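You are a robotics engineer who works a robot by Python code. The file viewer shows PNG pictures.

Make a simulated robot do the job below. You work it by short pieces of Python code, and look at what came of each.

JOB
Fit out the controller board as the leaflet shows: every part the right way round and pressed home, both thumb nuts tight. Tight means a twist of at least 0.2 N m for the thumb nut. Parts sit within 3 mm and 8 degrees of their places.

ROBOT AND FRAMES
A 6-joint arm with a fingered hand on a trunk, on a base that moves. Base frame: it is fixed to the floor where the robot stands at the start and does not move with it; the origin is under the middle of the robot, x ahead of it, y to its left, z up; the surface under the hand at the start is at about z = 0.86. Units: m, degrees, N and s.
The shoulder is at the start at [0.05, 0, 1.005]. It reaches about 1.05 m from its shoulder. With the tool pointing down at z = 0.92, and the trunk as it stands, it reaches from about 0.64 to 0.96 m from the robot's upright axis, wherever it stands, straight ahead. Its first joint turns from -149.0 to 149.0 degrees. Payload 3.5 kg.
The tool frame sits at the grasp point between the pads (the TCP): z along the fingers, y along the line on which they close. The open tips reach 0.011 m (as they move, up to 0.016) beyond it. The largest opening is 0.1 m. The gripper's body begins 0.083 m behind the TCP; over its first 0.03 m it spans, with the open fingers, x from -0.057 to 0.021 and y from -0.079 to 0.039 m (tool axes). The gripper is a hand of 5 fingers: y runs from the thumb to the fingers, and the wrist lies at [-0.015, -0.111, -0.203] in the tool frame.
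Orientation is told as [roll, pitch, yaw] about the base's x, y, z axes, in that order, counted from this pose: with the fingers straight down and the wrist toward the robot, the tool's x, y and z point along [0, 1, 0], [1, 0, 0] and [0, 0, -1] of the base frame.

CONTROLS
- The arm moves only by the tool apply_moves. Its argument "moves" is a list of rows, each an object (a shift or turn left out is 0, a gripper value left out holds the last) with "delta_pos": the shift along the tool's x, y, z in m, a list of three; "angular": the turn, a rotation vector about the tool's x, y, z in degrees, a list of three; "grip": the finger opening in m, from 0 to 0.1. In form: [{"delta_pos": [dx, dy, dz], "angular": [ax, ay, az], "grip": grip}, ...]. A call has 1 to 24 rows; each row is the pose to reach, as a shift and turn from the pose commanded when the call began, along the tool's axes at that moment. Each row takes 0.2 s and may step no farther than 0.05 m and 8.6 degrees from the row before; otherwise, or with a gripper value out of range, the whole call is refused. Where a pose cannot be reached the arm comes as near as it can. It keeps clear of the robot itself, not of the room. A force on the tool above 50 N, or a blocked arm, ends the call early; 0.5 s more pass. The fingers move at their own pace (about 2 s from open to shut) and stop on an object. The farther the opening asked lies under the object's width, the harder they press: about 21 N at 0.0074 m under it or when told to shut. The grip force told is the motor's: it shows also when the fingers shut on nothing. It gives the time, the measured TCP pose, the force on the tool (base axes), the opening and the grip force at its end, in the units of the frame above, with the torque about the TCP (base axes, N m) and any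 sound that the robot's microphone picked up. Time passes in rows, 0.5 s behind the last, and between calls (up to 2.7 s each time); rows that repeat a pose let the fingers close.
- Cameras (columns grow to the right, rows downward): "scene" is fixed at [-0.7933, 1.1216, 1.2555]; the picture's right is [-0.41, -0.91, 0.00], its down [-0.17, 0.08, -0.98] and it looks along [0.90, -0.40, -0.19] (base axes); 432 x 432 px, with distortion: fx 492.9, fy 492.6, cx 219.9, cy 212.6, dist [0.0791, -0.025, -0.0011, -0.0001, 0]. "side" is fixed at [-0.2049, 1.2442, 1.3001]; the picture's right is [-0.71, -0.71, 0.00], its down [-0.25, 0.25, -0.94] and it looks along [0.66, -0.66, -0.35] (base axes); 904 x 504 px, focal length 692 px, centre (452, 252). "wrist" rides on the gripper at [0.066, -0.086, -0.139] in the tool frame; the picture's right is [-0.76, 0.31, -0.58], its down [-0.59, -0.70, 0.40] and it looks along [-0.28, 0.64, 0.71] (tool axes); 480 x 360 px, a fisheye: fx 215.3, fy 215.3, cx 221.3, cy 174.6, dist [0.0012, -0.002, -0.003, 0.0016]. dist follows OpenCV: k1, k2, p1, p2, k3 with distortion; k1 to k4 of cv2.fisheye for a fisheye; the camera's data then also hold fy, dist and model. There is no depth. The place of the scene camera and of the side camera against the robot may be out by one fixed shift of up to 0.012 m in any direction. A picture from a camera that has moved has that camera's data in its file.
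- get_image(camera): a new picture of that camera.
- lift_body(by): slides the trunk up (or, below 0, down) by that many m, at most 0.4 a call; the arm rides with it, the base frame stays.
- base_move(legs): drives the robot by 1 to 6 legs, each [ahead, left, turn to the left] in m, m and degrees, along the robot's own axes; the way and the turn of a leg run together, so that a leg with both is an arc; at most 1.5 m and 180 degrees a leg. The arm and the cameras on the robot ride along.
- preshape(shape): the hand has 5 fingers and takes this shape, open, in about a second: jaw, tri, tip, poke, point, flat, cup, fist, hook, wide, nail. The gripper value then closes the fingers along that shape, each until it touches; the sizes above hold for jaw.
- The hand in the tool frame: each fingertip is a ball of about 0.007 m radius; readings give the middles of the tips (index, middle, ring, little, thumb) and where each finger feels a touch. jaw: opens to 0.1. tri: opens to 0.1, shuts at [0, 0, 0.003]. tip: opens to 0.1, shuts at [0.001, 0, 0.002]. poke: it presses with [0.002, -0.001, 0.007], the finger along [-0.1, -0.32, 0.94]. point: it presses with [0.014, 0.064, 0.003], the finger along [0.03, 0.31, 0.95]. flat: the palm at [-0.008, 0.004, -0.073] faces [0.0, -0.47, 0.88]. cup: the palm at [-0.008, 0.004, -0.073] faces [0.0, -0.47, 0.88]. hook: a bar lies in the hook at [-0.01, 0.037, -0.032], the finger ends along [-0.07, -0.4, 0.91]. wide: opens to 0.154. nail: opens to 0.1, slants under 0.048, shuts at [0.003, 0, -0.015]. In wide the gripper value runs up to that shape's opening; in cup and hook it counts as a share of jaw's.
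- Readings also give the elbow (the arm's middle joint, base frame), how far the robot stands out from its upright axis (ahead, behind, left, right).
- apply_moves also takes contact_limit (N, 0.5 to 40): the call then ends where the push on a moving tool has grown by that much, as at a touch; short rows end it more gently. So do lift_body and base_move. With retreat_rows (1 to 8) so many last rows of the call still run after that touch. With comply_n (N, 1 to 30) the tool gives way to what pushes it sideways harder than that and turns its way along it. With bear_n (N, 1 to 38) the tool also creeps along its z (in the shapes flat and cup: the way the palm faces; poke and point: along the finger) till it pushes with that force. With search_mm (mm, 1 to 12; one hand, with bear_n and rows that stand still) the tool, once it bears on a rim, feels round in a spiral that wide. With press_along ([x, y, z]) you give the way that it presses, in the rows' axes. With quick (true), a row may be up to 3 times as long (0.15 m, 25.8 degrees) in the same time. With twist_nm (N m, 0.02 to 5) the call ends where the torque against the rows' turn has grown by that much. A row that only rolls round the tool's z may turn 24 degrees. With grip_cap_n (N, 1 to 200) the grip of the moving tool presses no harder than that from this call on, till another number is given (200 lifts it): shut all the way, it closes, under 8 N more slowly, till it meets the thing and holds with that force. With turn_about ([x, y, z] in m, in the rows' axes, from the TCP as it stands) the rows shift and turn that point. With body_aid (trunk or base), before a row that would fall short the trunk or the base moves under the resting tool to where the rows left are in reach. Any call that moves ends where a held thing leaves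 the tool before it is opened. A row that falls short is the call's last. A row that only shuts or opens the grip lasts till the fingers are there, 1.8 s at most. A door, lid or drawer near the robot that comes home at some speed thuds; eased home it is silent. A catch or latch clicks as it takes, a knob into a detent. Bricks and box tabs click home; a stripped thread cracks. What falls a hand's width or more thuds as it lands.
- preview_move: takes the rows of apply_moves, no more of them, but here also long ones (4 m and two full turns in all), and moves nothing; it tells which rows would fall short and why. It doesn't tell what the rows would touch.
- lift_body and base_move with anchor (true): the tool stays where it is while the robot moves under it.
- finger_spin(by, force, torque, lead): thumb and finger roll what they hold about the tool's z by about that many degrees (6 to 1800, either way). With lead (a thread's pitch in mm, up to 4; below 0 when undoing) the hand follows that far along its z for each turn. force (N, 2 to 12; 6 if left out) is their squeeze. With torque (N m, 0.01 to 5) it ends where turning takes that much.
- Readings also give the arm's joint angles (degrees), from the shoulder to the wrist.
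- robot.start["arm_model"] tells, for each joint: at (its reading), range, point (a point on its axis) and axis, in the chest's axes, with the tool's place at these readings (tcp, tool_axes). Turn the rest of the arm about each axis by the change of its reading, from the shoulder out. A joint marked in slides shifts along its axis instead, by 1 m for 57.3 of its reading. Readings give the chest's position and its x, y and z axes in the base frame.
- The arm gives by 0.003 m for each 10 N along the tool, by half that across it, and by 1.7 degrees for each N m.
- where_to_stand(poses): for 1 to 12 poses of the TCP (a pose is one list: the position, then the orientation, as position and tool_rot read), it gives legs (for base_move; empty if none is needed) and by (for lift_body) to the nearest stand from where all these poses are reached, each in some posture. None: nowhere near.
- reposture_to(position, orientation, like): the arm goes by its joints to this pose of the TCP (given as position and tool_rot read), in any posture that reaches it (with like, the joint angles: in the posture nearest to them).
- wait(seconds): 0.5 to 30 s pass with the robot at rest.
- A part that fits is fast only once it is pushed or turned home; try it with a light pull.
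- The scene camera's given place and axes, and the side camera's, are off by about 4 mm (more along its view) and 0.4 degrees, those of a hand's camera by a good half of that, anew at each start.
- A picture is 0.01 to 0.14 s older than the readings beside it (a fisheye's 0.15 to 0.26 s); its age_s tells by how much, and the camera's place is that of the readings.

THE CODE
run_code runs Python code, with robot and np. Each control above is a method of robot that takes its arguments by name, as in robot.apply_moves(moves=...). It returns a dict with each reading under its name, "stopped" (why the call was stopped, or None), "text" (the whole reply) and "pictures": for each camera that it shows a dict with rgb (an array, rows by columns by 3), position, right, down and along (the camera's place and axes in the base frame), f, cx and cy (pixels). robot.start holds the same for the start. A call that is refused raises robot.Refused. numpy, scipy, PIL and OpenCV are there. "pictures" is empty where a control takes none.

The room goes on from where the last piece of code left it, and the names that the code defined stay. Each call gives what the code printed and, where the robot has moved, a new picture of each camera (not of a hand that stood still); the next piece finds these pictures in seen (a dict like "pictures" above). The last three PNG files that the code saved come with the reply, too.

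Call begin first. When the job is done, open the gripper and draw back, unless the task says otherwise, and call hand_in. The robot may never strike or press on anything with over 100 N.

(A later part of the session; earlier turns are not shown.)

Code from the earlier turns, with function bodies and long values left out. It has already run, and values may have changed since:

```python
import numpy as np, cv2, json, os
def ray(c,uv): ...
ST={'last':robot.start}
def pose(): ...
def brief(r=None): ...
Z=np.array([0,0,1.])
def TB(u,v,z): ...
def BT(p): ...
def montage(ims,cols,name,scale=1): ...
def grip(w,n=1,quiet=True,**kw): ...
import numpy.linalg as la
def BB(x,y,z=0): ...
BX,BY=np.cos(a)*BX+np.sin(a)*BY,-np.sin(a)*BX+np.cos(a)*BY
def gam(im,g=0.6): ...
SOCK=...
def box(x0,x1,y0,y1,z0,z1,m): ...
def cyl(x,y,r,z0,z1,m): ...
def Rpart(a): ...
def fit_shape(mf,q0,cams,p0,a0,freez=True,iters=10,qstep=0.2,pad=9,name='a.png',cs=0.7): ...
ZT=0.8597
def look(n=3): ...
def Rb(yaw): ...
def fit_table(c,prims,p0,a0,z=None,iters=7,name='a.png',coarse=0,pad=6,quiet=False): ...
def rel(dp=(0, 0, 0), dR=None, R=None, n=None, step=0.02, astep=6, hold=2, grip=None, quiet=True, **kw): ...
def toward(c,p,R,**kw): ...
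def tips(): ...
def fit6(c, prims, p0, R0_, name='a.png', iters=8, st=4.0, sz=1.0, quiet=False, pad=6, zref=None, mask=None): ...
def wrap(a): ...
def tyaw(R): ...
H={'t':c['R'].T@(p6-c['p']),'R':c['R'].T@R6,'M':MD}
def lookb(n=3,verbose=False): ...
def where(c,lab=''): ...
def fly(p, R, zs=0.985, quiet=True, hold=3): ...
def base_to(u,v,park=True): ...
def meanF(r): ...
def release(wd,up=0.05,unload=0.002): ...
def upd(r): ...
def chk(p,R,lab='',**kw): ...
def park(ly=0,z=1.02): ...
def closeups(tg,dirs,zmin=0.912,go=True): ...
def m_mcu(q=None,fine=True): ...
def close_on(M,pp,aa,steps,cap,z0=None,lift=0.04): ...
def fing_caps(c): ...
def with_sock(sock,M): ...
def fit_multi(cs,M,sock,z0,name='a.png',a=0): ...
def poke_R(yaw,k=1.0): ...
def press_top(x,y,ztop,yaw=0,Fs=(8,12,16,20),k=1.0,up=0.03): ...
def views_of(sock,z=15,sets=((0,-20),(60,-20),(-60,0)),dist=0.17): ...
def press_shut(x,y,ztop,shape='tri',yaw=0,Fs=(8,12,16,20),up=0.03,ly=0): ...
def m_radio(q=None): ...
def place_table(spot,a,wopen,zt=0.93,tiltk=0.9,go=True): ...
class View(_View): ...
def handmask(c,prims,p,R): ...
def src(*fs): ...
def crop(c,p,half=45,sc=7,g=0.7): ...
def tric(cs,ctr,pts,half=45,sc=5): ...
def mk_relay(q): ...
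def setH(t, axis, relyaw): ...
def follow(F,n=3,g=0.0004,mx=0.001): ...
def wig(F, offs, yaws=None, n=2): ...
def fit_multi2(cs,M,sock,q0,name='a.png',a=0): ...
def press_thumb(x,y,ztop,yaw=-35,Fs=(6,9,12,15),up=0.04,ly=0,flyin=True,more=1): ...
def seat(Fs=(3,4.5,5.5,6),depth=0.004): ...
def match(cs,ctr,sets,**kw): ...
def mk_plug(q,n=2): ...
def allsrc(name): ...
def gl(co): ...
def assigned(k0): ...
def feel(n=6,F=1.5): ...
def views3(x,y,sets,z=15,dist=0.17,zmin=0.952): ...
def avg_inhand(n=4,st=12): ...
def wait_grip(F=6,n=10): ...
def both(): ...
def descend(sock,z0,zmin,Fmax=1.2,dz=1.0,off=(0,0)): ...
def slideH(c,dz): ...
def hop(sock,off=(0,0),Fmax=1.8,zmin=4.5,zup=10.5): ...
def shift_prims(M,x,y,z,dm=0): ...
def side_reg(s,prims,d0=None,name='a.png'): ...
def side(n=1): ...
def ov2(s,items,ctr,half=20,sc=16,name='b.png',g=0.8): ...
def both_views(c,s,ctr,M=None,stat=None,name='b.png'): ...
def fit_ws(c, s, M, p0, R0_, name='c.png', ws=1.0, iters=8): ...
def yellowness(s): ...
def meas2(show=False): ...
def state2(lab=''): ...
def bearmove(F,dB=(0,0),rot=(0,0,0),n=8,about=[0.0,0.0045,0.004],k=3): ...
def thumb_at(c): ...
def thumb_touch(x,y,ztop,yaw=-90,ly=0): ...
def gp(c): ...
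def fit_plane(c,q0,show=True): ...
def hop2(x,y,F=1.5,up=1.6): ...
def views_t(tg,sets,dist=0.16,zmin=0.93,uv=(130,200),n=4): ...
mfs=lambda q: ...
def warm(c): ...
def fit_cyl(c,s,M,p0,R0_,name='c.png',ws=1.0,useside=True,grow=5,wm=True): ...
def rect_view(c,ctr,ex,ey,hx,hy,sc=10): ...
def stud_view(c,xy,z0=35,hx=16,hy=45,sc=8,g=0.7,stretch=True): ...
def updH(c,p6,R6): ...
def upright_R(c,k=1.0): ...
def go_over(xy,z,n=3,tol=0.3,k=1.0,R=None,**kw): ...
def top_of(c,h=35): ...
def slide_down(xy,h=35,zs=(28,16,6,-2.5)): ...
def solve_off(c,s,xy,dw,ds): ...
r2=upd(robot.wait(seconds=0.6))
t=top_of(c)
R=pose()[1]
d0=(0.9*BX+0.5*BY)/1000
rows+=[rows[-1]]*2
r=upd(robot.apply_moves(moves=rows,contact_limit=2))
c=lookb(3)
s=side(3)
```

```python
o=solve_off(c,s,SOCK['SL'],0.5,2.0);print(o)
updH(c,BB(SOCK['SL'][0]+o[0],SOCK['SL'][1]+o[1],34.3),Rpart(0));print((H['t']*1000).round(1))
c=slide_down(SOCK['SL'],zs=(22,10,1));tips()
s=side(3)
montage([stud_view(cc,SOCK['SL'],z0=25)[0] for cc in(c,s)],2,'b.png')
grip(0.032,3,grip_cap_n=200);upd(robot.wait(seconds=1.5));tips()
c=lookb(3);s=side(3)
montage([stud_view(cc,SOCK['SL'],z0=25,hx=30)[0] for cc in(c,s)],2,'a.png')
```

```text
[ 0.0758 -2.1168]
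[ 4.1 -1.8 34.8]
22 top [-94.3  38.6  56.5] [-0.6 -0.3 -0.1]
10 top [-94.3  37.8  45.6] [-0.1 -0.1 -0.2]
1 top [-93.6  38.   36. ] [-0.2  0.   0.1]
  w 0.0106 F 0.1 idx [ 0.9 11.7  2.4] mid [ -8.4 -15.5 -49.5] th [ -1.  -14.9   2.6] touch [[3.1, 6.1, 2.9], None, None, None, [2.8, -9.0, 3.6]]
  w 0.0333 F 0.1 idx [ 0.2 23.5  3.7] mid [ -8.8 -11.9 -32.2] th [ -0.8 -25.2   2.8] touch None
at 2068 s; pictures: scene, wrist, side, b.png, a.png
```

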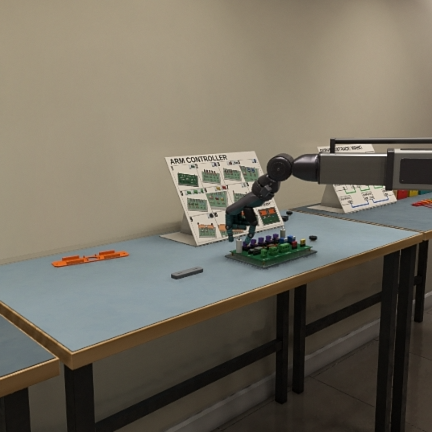

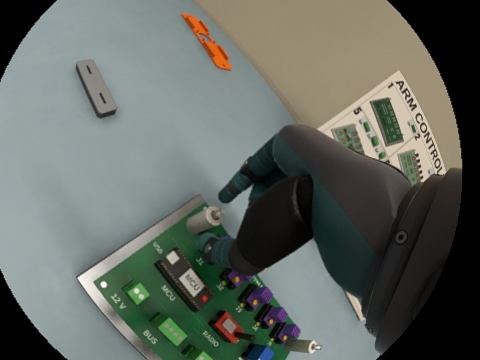

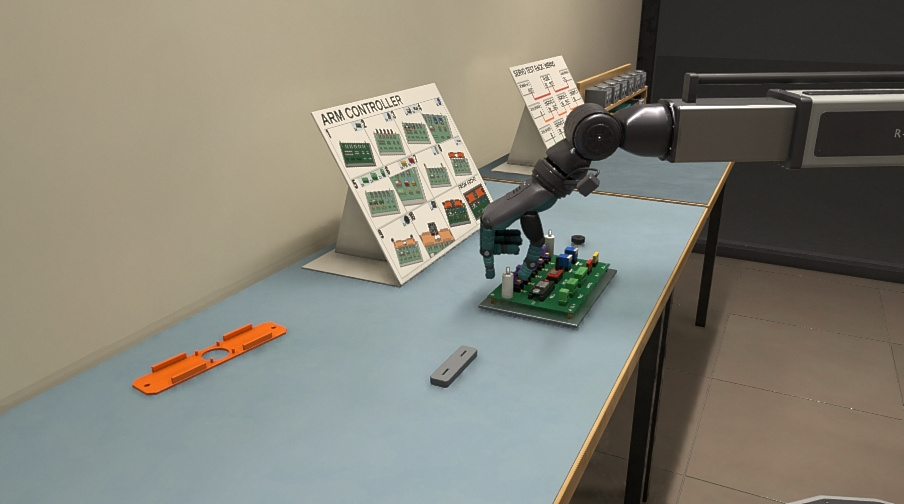

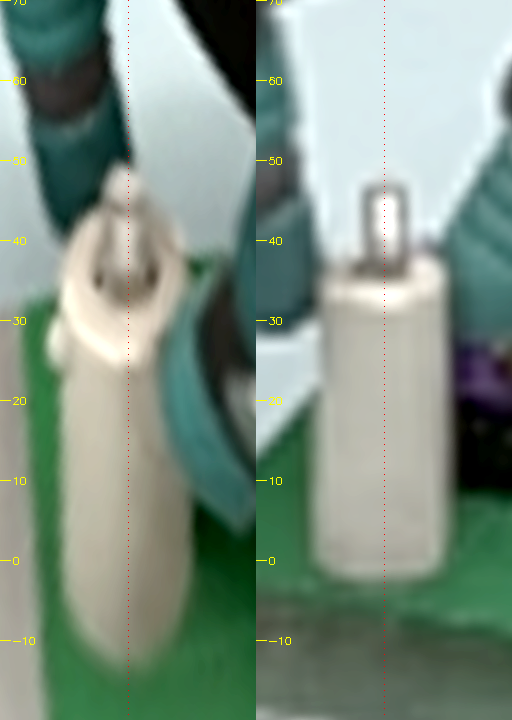

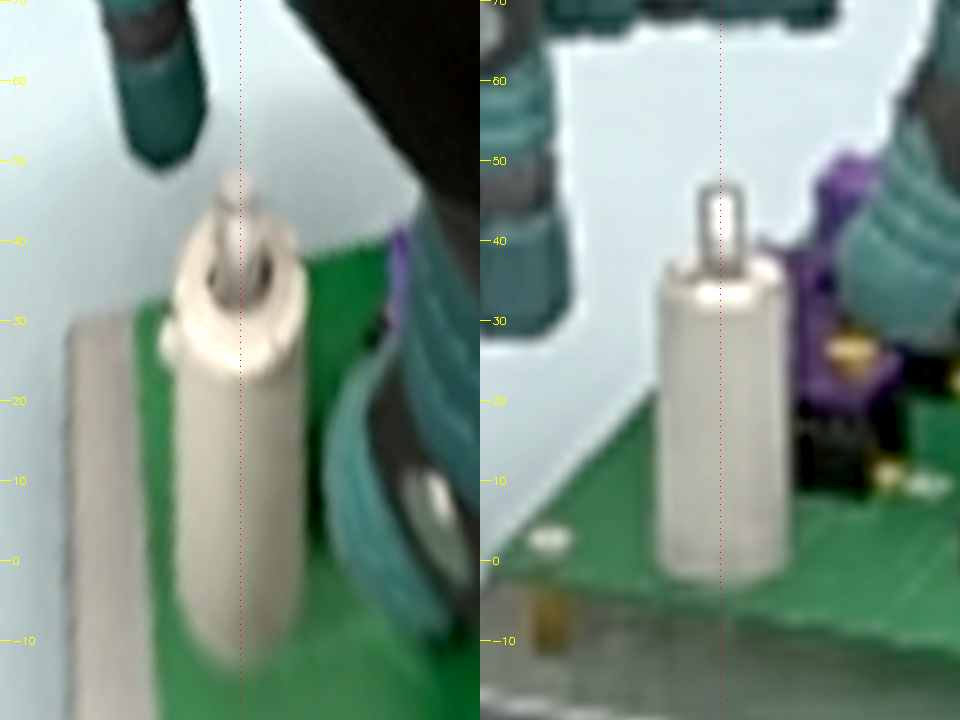

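```python
r=rel([0,0,0.015],step=0.004,hold=1,contact_limit=3);rel([0,0,0.05],hold=2)
s=side(3);montage([stud_view(s,SOCK[k],z0=25)[0] for k in('SL','SR')],2,'c.png')
base_to(-0.04,0.567)
tg=TB(0.82,0.67,ZT+0.005)
cs=views_t(tg,((30,-15),(0,0),(-60,0),(-100,0)),dist=0.2,zmin=0.95,uv=(140,170))
montage([gam(c['rgb'],0.8) for c in cs],2,'a.png',1.4)
```

```text
base (array([-0.0384,  0.554 ]), 17.4) tcp [0.6282 0.5572 1.0214]
at 2095 s; pictures: scene, wrist, side, c.png, a.png
```

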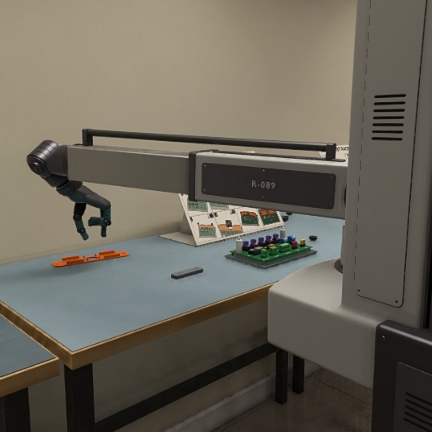

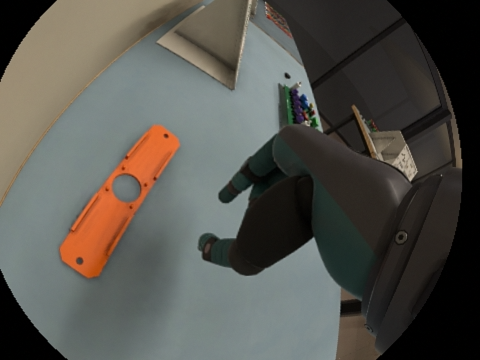

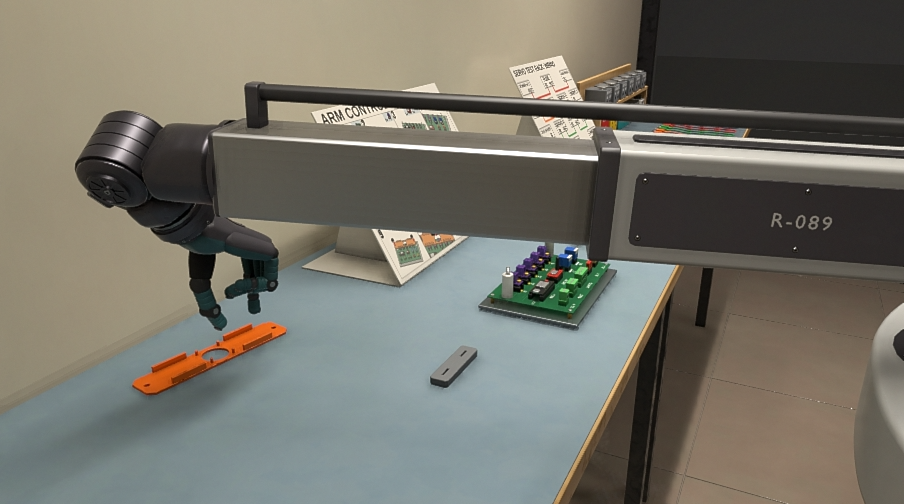

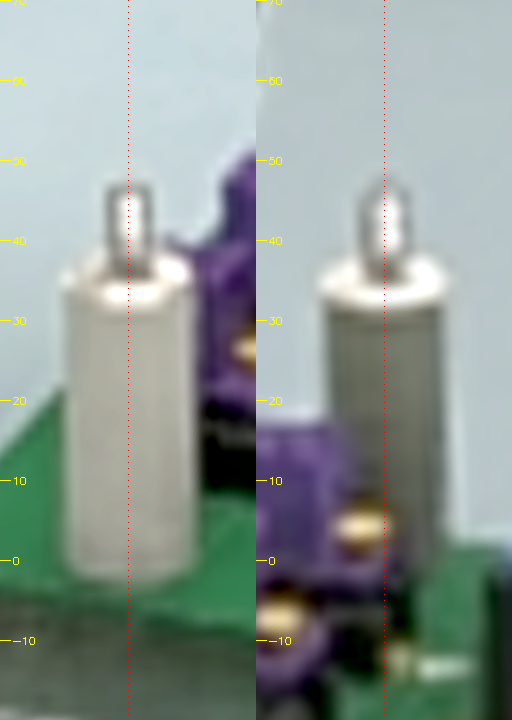

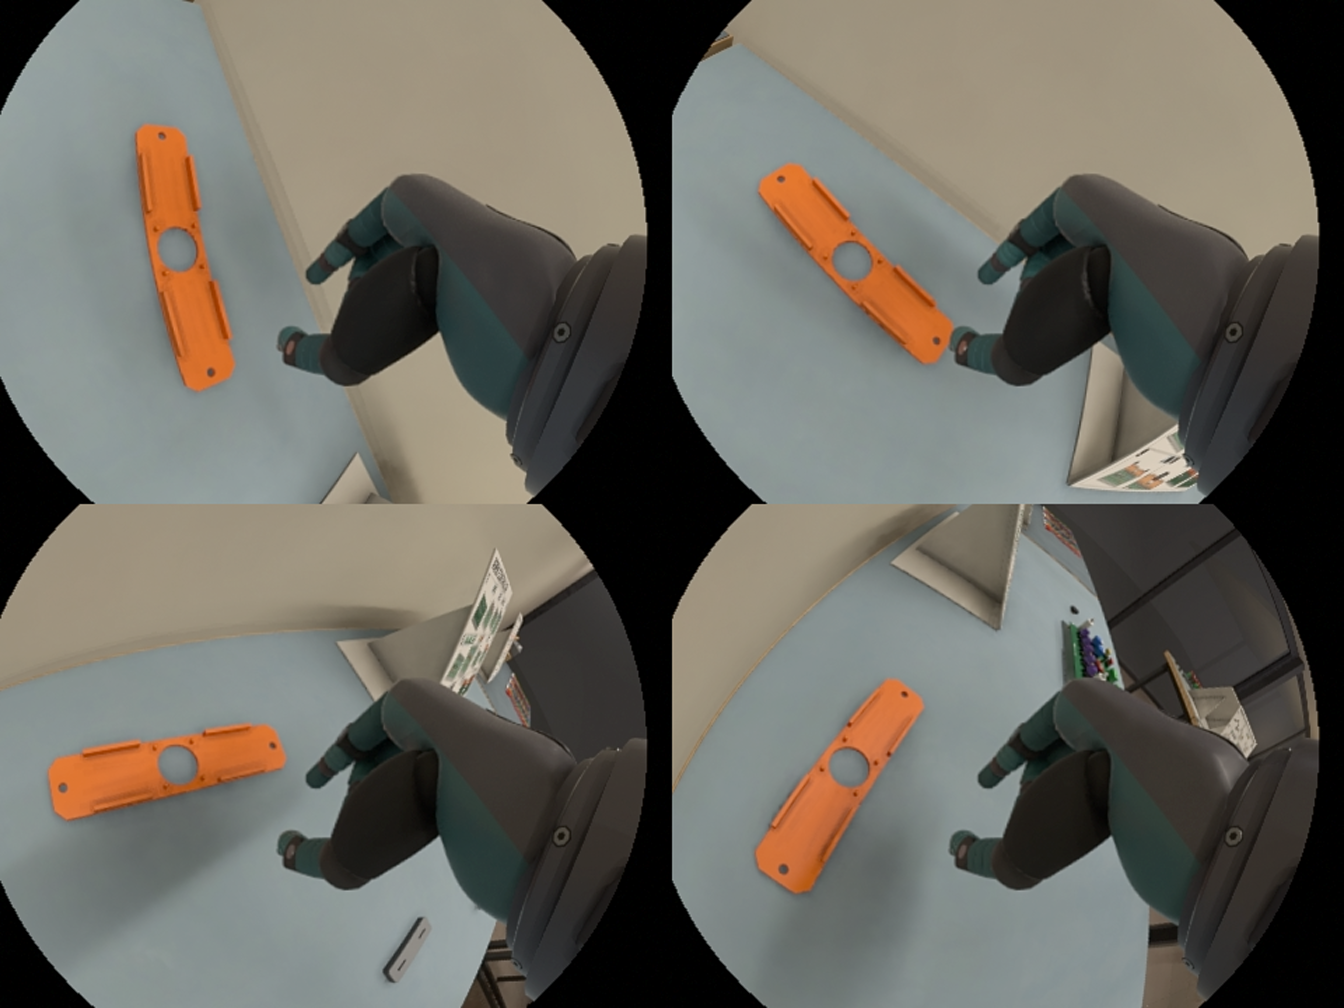

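```python
def px2plane(c,uv,z):
    d=ray(c,np.array(uv,float))[0];o=np.array(c['position']);return o+d*(z-o[2])/d[2]
def tri_px(cs,pts):
    A=np.zeros((3,3));b=np.zeros(3);L=[]
    for c,u in zip(cs,pts):
        if u is None: continue
        d=ray(c,np.array(u,float))[0];d=d/la.norm(d);P_=np.eye(3)-np.outer(d,d);A+=P_;b+=P_@c['position'];L.append((P_,np.array(c['position'])))
    p=la.solve(A,b);return p,max(la.norm(P_@(p-o)) for P_,o in L)*1000
k=1.4
hl,e1=tri_px(cs,[(162/k,135.5/k),((781-672)/k,179/k),(63/k,(787-504)/k),((783-672)/k,(869-504)/k)])
hr,e2=tri_px(cs,[(211/k,372/k),((936-672)/k,341/k),(272/k,(745-504)/k),((904-672)/k,(694-504)/k)])
print(BT(hl),e1,BT(hr),e2,la.norm(hl-hr))
bc=(hl+hr)/2;bc[2]=ZT+0.003;bx=(hr-hl)*[1,1,0];bx/=la.norm(bx);by=np.cross(Z,bx)
ims=[np.ascontiguousarray(rect_view(c,bc,bx,by,115,34,5)) for c in cs]
for im in ims:
    for x in range(-110,111,10): cv2.line(im,((115+x)*5,0),((115+x)*5,6 if x%50 else 14),(0,0,0),1)
    for y in range(-30,31,10): cv2.line(im,(0,(34-y)*5),(8,(34-y)*5),(0,0,0),1)
montage(ims,1,'a.png')
s=side(6);montage([crop(s,bc,90,7,0.9)[330:930]],1,'b.png')
```

```text
[0.8385 0.7623 0.8634] 0.7133794799448261 [0.8047 0.5772 0.8633] 0.9001156055344395 0.18817831980626928
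at 2095 s; pictures: a.png, b.png
```

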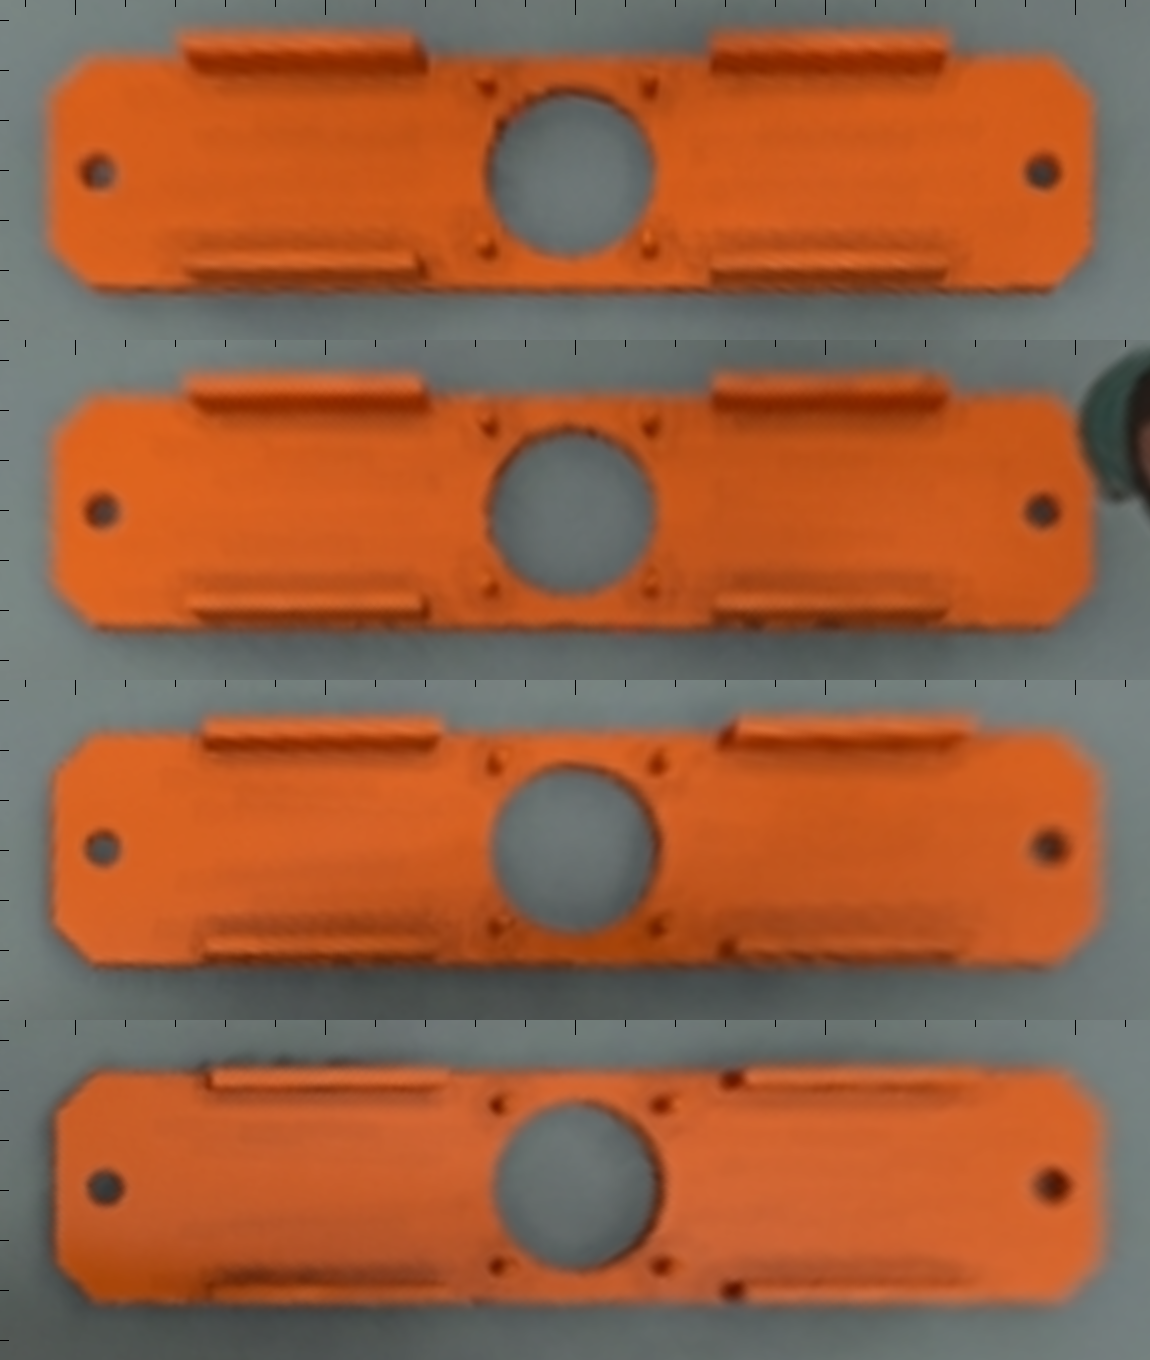

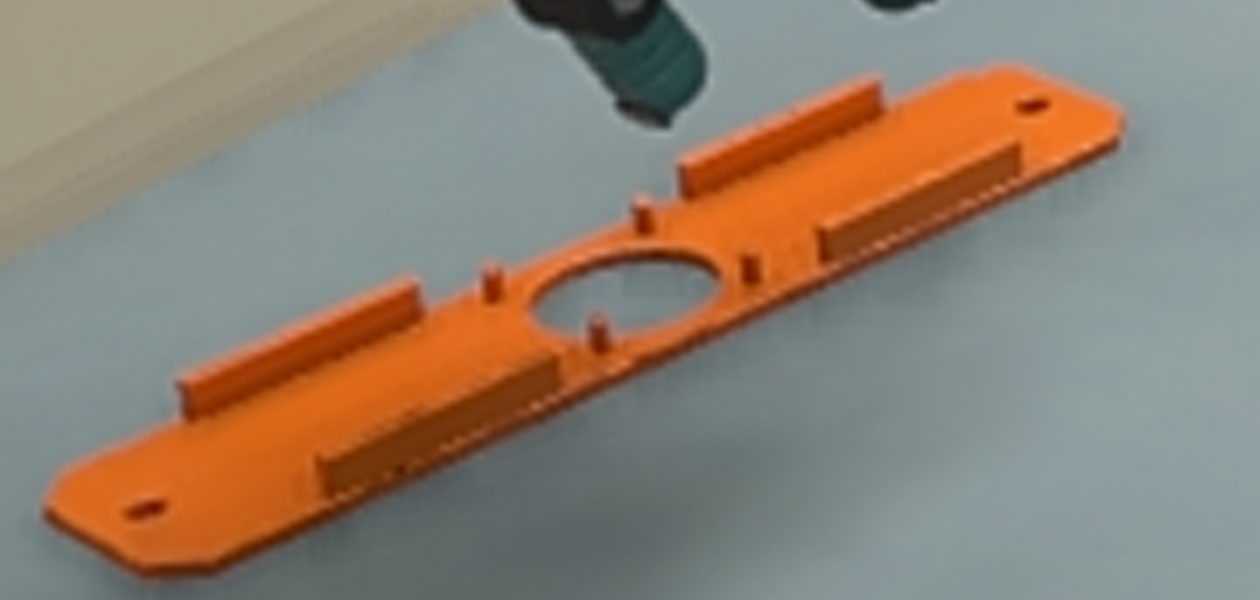

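```python
def mfb(q):
    L_,W_,t,rh,r0,r1,ry0,ry1=q
    M=[box(-L_+9,L_-9,-W_,W_,0,t,0),box(-L_,L_,-W_+9,W_-9,0,t,0),box(-L_+3,L_-3,-W_+6,W_-6,0,t,0),box(-L_+6,L_-6,-W_+3,W_-3,0,t,0),
       cyl(0,0,17,t-0.5,t+0.02,1),cyl(94,0,3.5,t-0.5,t+0.02,2),cyl(-94,0,3.5,t-0.5,t+0.02,2)]
    for sx in(-1,1):
        for sy in(-1,1):
            M.append(box(min(sx*r0,sx*r1),max(sx*r0,sx*r1),min(sy*ry0,sy*ry1),max(sy*ry0,sy*ry1),t,rh,3 if sy<0 else 4));M.append(cyl(16*sx,16*sy,1.6,t,t+6.5,5))
    return M
aB=np.degrees(np.arctan2(bx@BY,bx@BX));print(aB)
pB=bc*[1,1,0]+ZT*Z
import time;t0=time.time()
qb,pB2,aB2=fit_shape(mfb,[104.5,23,3,11,29,75,19.5,22.5],[s],pB,aB,freez=False,pad=4,iters=6,name='a.png');print(time.time()-t0)
upd(robot.preshape(shape='tri'))
for w_ in (0.066,0.056,0.046,0.038):
    grip(w_,2);upd(robot.wait(seconds=0.8));print(w_,ST['last']['width'],(np.array(ST['last']['fingertips'])*1000).round(1).tolist())
s2=side(3);c=look(3)
montage([crop(s2,c['p'],60,5,0.7),crop(c,c['p'],100,3,0.6)],2,'b.png')
```

```text
-10.451386541043616
q [103.83  23.48   3.21  11.56  28.24  73.13  19.22  22.67] p [0.5635 0.8987 0.8597] [0.8219 0.6706 0.8597] a -10.8 rms 8.8 cam [[-0.02, -0.0, -1.55]]
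4.817460060119629
0.066 0.0674 [[8.0, 39.7, 3.6], [-8.8, 40.1, 3.6], [-24.7, -17.0, -40.7], [-32.8, -15.9, -48.6], [0.7, -40.6, 2.5]]
0.056 0.0563 [[8.6, 34.9, 3.3], [-8.8, 34.4, 4.4], [-23.1, -16.2, -40.6], [-32.6, -15.7, -48.0], [0.2, -35.5, 3.3]]
0.046 0.0467 [[9.3, 29.9, 4.3], [-9.1, 30.0, 3.1], [-24.1, -16.6, -40.6], [-33.5, -16.0, -48.9], [0.1, -31.2, 3.3]]
0.038 0.0382 [[9.2, 25.5, 3.8], [-9.1, 25.7, 4.1], [-23.5, -16.7, -41.2], [-33.4, -17.2, -48.6], [0.0, -25.5, 2.3]]
at 2104 s; pictures: scene, wrist, side, a.png, b.png
```

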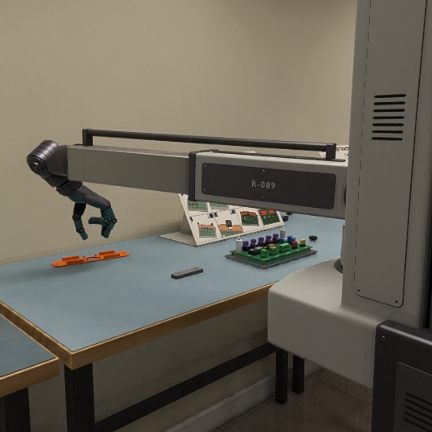

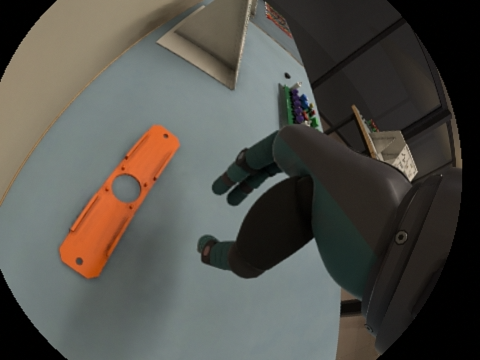

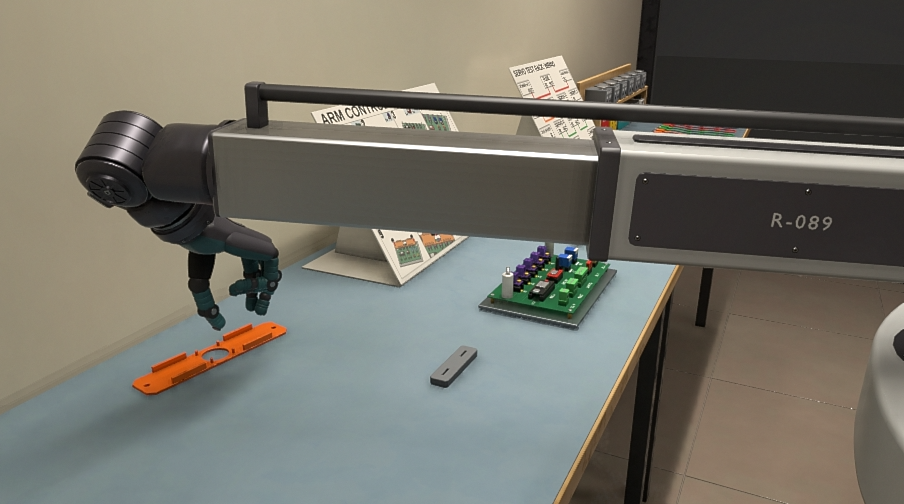

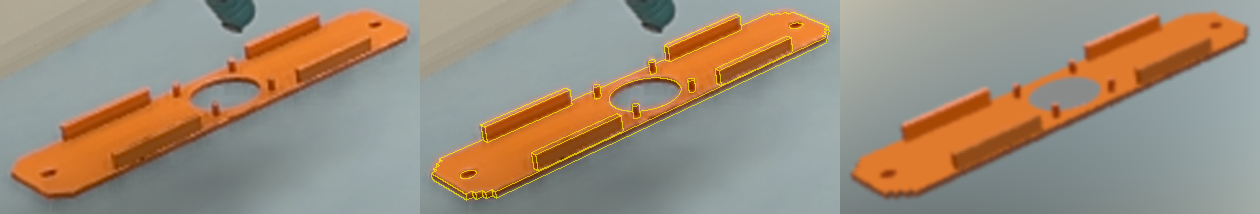

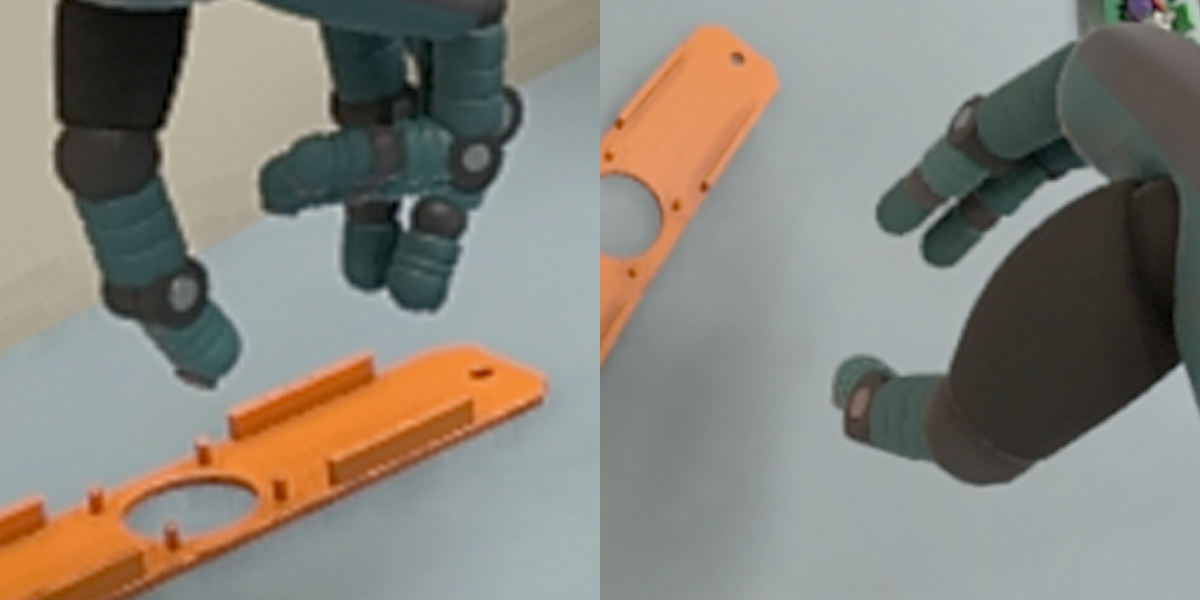

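```python
MB=mfb([104,23.2,3.1,11.3,28.6,73.8,19.4,22.6])
pB=pB2*[1,1,0]+ZT*Z;aB=-10.6
def bgrasp(p,a,zt=13.4,xb=42):
    R=Rb(a);return p+Rpart(a)@np.array([xb,0,zt])/1000-R@np.array([0.0003,-0.0005,0]),R
pg,Rg=bgrasp(pB,aB);chk(pg,Rg,'grasp',w=0.06,shape='tri')
grip(0.060,2,grip_cap_n=12)
fly(pg+0.035*Z,Rg,zs=0.975)
c=look(4);pB,aB=fit_table(c,MB,pB,aB,name='a.png')
pg,Rg=bgrasp(pB,aB);toward(c,pg+0.016*Z,Rg,hold=3,step=0.008)
c=look(4);pB,aB=fit_table(c,MB,pB,aB,name='a.png');pg,Rg=bgrasp(pB,aB);print((c['R'].T@(pg-c['p'])*1000).round(1),wrap(tyaw(c['R'])-aB))
s=side(3);montage([crop(s,c['p'],60,5,0.7),crop(c,c['p'],100,3,0.6)],2,'b.png')
```

```text
grasp tcp [0.815 0.629 0.873] yaw -11 q [ -8.  86.   0.  13. -13. -51.  22.] margin 48 {'leaf': 0.195, 'wall': 0.084, 'stud': 0.2774} camgap 0.11
fit [0.822  0.6707 0.8597] a -10.5 rms 7.4 sd [0.02 0.04 0.03] in tool mm [42.5  3.2 49.9]
fit [0.8217 0.6711 0.8597] a -10.3 rms 8.2 sd [0.02 0.04 0.04] in tool mm [40.9  0.5 28.5]
[-1.4  1.  14.8] 0.04221669282696894
at 2112 s; pictures: scene, wrist, side, a.png, b.png
```

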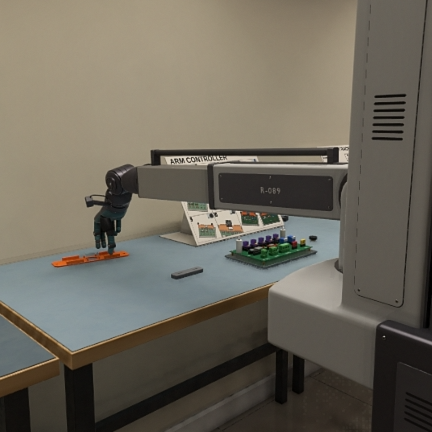

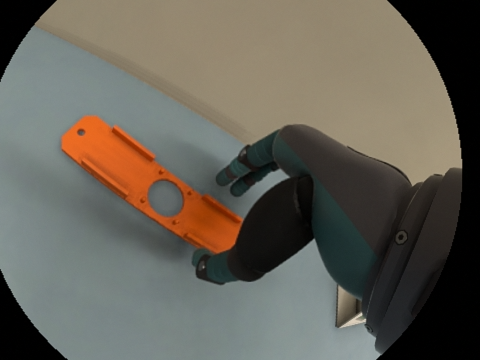

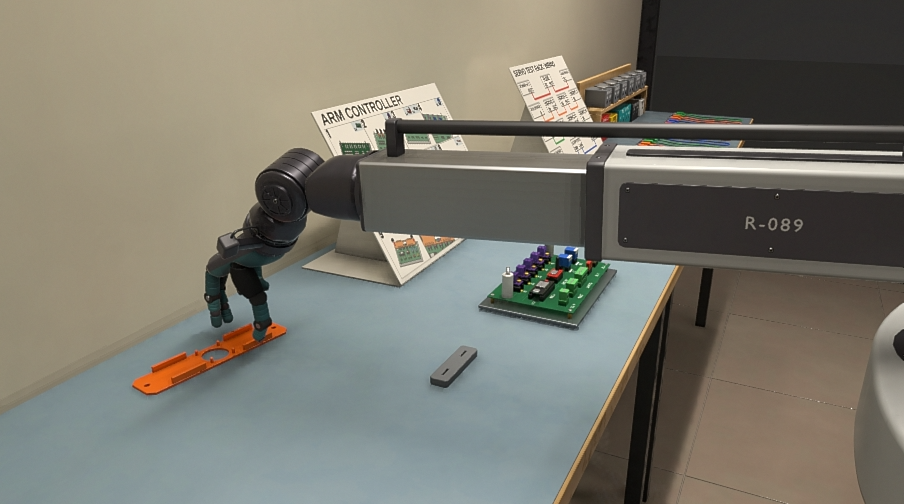

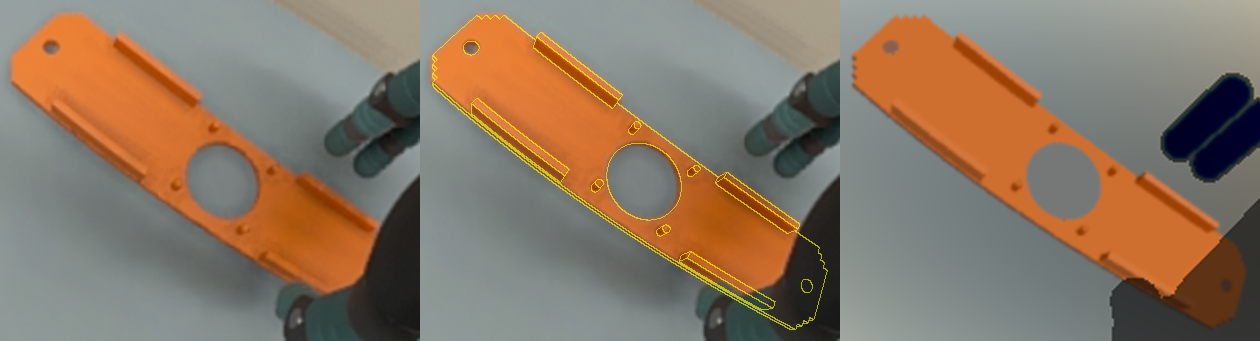

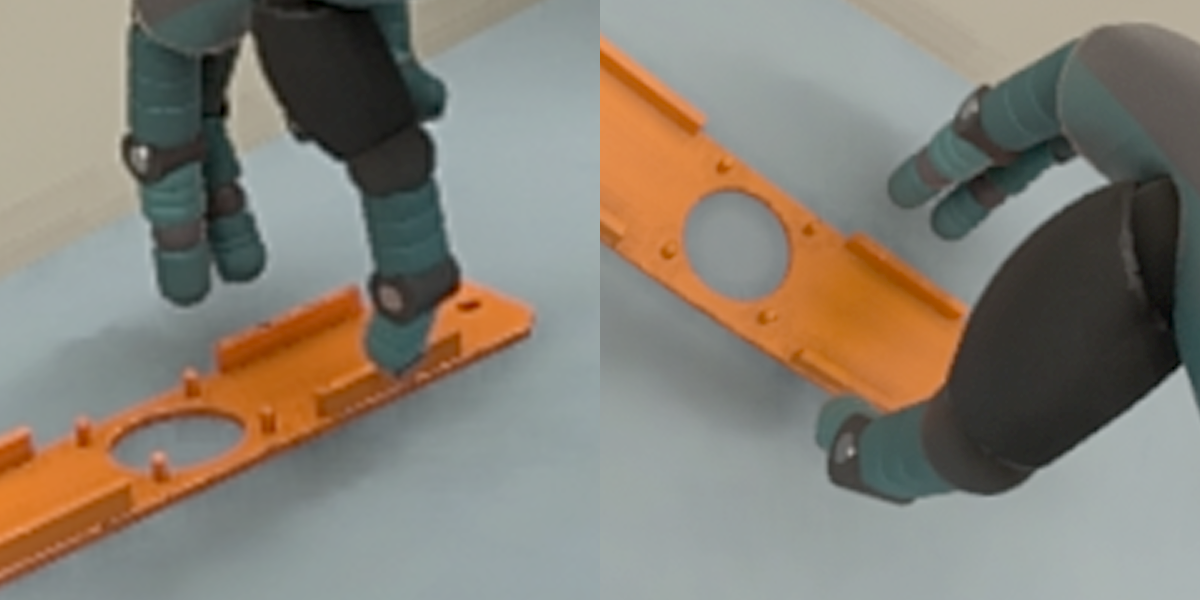

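```python
r=toward(c,pg+0.003*Z,Rg,hold=3,step=0.003,contact_limit=2.5)
c=look(3);print((c['R'].T@(pg-c['p'])*1000).round(1))
if not r['stopped']: r=rel([0,0,-0.006],step=0.0006,hold=2,contact_limit=1.8)
c=look(3);print('tcp above table',(c['p'][2]-ZT)*1000,BT(meanF(r)).round(1));tips()
rel([0,0,0.0012],hold=3);r=upd(robot.wait(seconds=0.6));c=look(4);print('tcp above table',(c['p'][2]-ZT)*1000,BT(meanF(r)).round(1));tips()
pB,aB=fit_table(c,MB,pB,aB,name='a.png');pg,Rg=bgrasp(pB,aB);print((c['R'].T@(pg-c['p'])*1000).round(1),wrap(tyaw(c['R'])-aB))
s=side(3);montage([crop(s,c['p'],45,7,0.7),crop(c,c['p'],78,4,0.6)],2,'b.png')
```

```text
[ 0.5 -1.3  4.7]
tcp above table 12.169667948896844 [-0.  -0.2  0. ]
  w 0.0609 F 0.0 idx [ 9.4 36.6  4.6] mid [-8.9 37.5  4.6] th [ -0.4 -37.3   1.5] touch None
tcp above table 12.760003188311275 [-0.1  0.2  0.3]
  w 0.0609 F 0.0 idx [ 9.4 36.6  4.6] mid [-8.9 37.5  4.6] th [ -0.4 -37.3   1.5] touch None
fit [0.8221 0.6697 0.8597] a -10.5 rms 8.5 sd [0.02 0.03 0.04] in tool mm [42.5 -2.3 12.6]
[ 0.2 -1.6 -0.6] -0.24244397938676343
at 2118 s; pictures: scene, wrist, side, a.png, b.png
```

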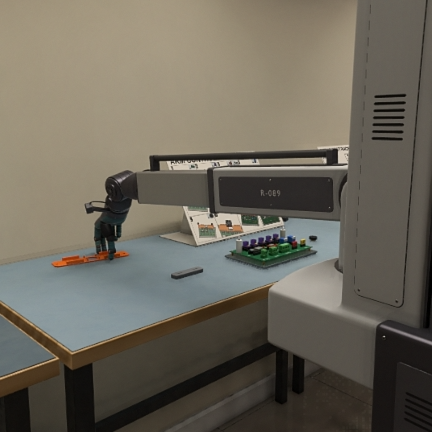

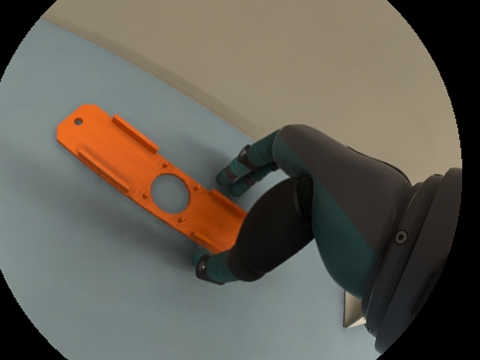

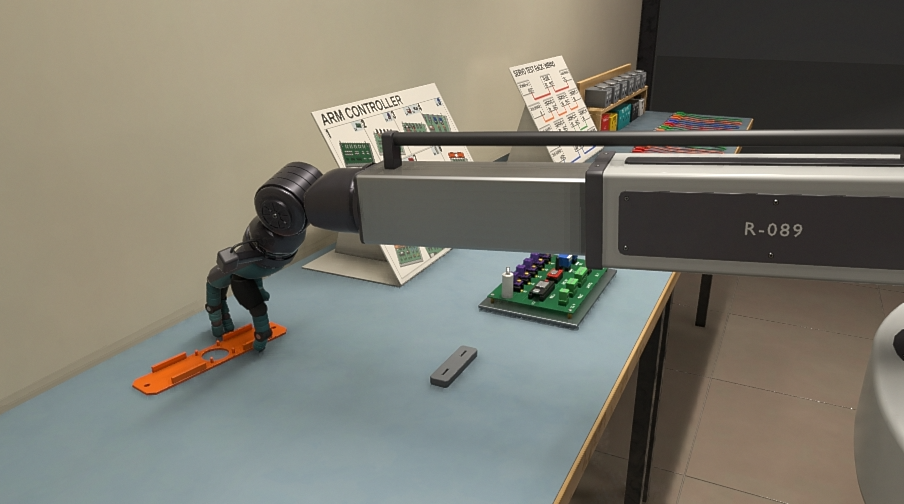

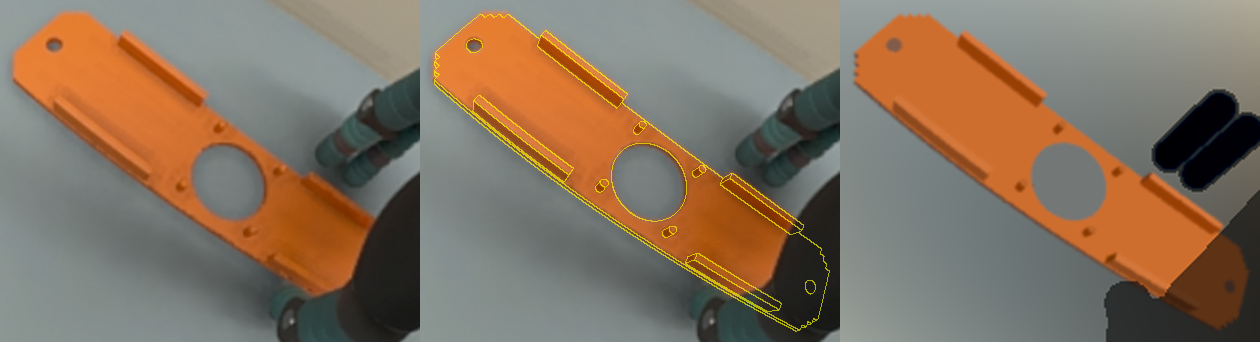

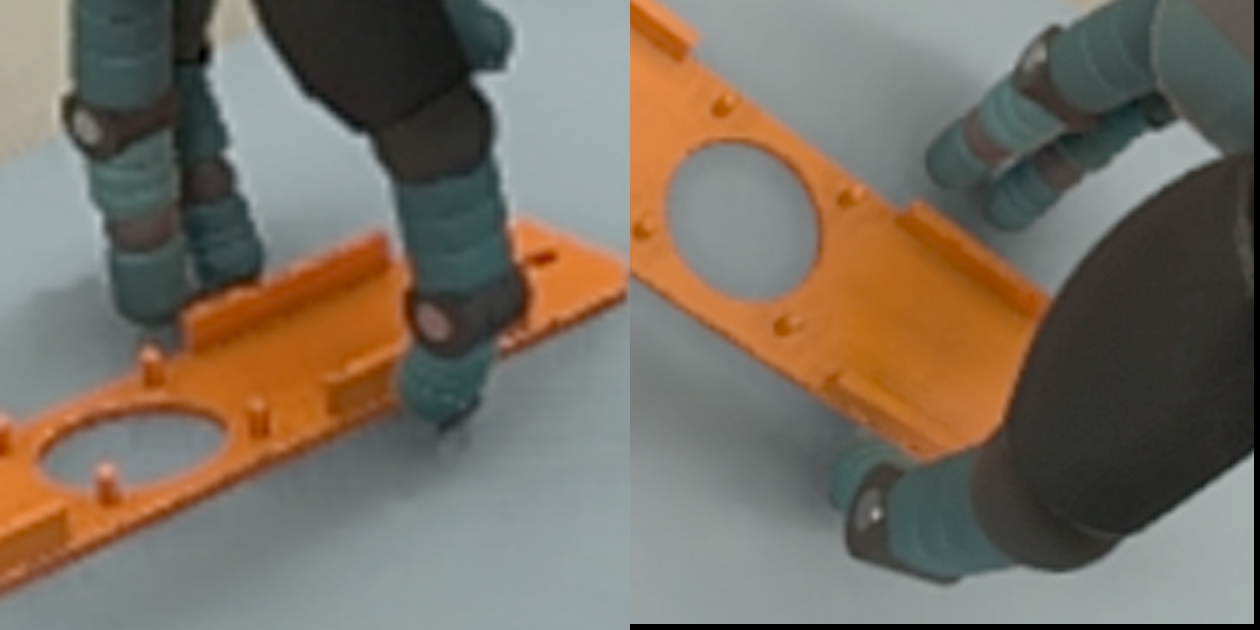

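```python
rel(c['R']@np.array([0,-0.0015,0]),hold=3)
grip(0.052,2);upd(robot.wait(seconds=0.6));tips()
r=rel([0,0,-0.004],step=0.0005,hold=2,contact_limit=1.8)
c=look(3);print('tcp above table',(c['p'][2]-ZT)*1000,BT(meanF(r)).round(1));tips()
rel([0,0,0.0014],hold=3);r=upd(robot.wait(seconds=0.6));c=look(4);print('tcp above table',(c['p'][2]-ZT)*1000,BT(meanF(r)).round(1));tips()
pB,aB=fit_table(c,MB,pB,aB,name=None);pg,Rg=bgrasp(pB,aB);print((c['R'].T@(pg-c['p'])*1000).round(1),wrap(tyaw(c['R'])-aB))
s=side(3);montage([crop(s,c['p'],45,7,0.7),crop(c,c['p'],78,4,0.6)],2,'b.png')
```

```text
w 0.0527 F 0.0 idx [ 9.4 32.4  4.6] mid [-8.5 32.7  3.3] th [ -0.2 -34.8   3.3] touch None
time_s=2121.7 position=[0.571, 0.8566, 0.8713] tool_rot=[-0.2, 0.1, 8.1] wrist_force=[0.3, -0.7, 0.3] ft_torque=[0.0, 0.01, 0.03] width=0.0527 grasp_force=0.1 joint angles=[-8.0, 85.9, 0.0, 12.6, -13.2, -51.0, 22.1] STOPPED:stopped in row 3: the force on the tool changed by as much as was asked; the commanded pose now lies on the row's line, as far along as the tool got | touch: [-, -, -, -, [0.0046, -0.0372, 0.0124]] | joints allow a turn about the tool's z of: [80.0, -90.0] | stopped in row 3: the force on the tool changed by as much as was asked; the commanded pose now lies on the row's line, as far along as the tool got
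tcp above table 11.278411891836427 [ 0.1 -0.8  0.3]
  w 0.0527 F 0.1 idx [ 9.4 32.4  4.6] mid [-8.5 32.7  3.3] th [ -0.2 -34.8   3.3] touch [None, None, None, None, [4.6, -37.2, 12.4]]
tcp above table 13.019890580835082 [-0.2  0.3  0.1]
  w 0.0527 F 0.1 idx [ 9.4 32.4  4.6] mid [-8.5 32.7  3.3] th [ -0.2 -34.8   3.3] touch None
fit [0.8223 0.6702 0.8597] a -10.6 rms 8.6 sd [0.02 0.04 0.04] in tool mm [41.8 -1.1 12.9]
[-0.5 -0.5 -0.4] -0.1436017560800451
at 2123 s; pictures: scene, wrist, side, b.png
```

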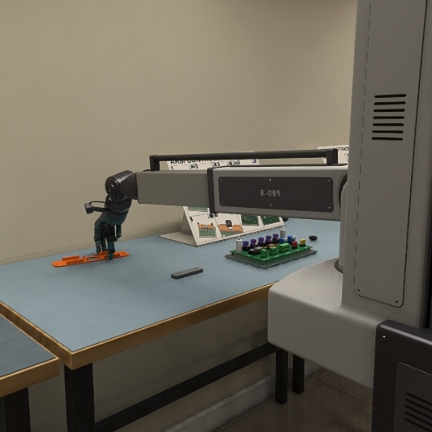

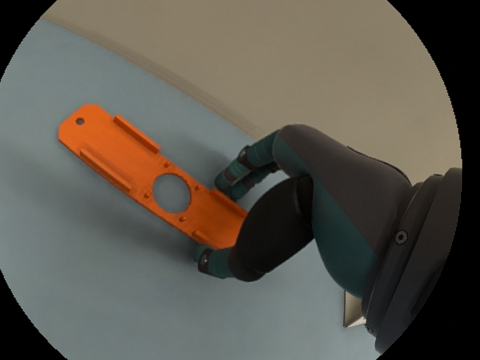

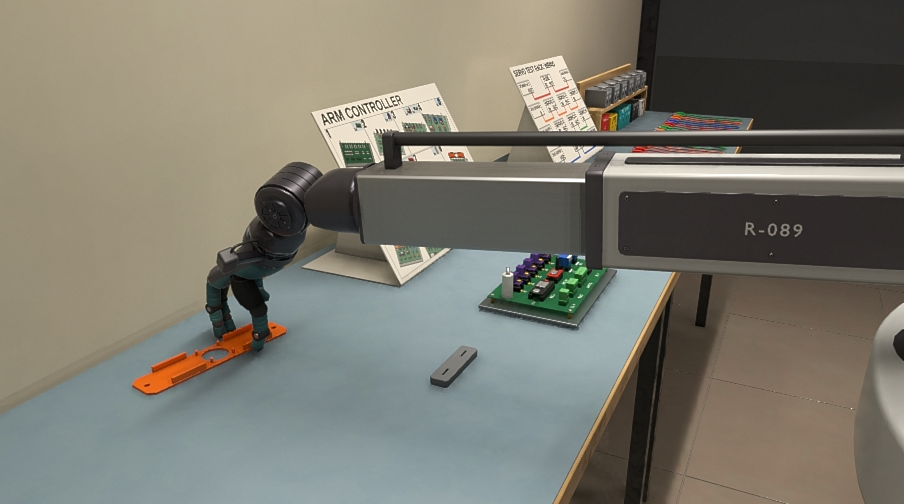

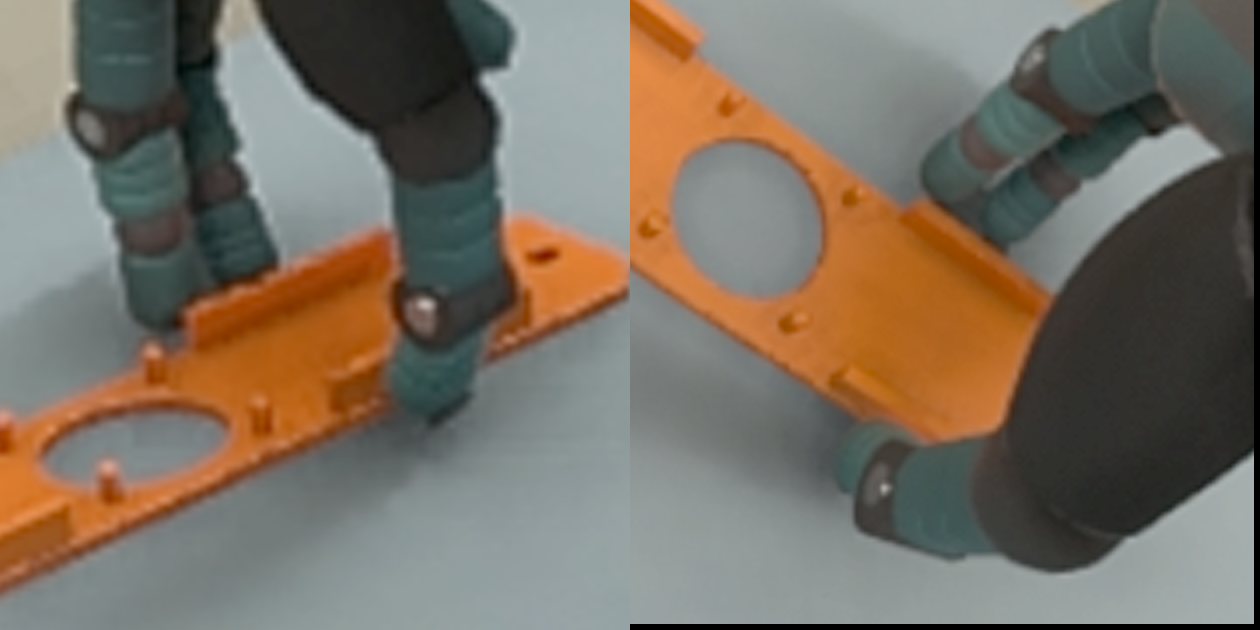

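```python
rel([0,0,-0.0007],hold=3);c=look(2);print((c['p'][2]-ZT)*1000)
for wd in (0.046,0.036):
    grip(wd,2,grip_cap_n=10);tips()
r=upd(robot.wait(seconds=1.0));tips();print(BT(meanF(r)).round(1))
c=look(4);p6,R6=fit6(c,MB,pB,Rpart(aB),sz=0.3,zref=ZT,name='a.png',st=6)
H.clear();H.update(t=c['R'].T@(p6-c['p']),R=c['R'].T@R6,M=MB)
s=side(3);montage([crop(s,c['p'],45,7,0.7),crop(c,c['p'],78,4,0.6)],2,'b.png')
```

```text
12.82342982325424
  w 0.0471 F 0.1 idx [ 8.7 29.8  4.3] mid [-8.9 30.2  2.6] th [ -0.8 -30.2   1.7] touch None
  w 0.0423 F 9.8 idx [ 7.7 27.6  3.9] mid [-9.1 28.9  3.5] th [  0.2 -29.    2.5] touch [[8.2, 21.8, 4.1], [-8.9, 22.4, 2.5], None, None, [0.6, -23.2, 2.8]]
  w 0.0421 F 10.3 idx [ 9.2 26.2  4. ] mid [-8.  28.6  2.7] th [  0.2 -29.    2.5] touch [[9.1, 22.5, 4.4], [-9.2, 21.9, 2.7], None, None, [-0.4, -22.8, 3.3]]
[-0.2 -0.  -0.2]
fit6 in tool [41.7  0.1 13.1] axis in tool deg [-2.   0.4] a -8.7 rel yaw -2.0 rms 8.6 sd [0.04 0.04 0.07 0.09 0.1  0.06]
at 2128 s; pictures: scene, wrist, side, a.png, b.png
```

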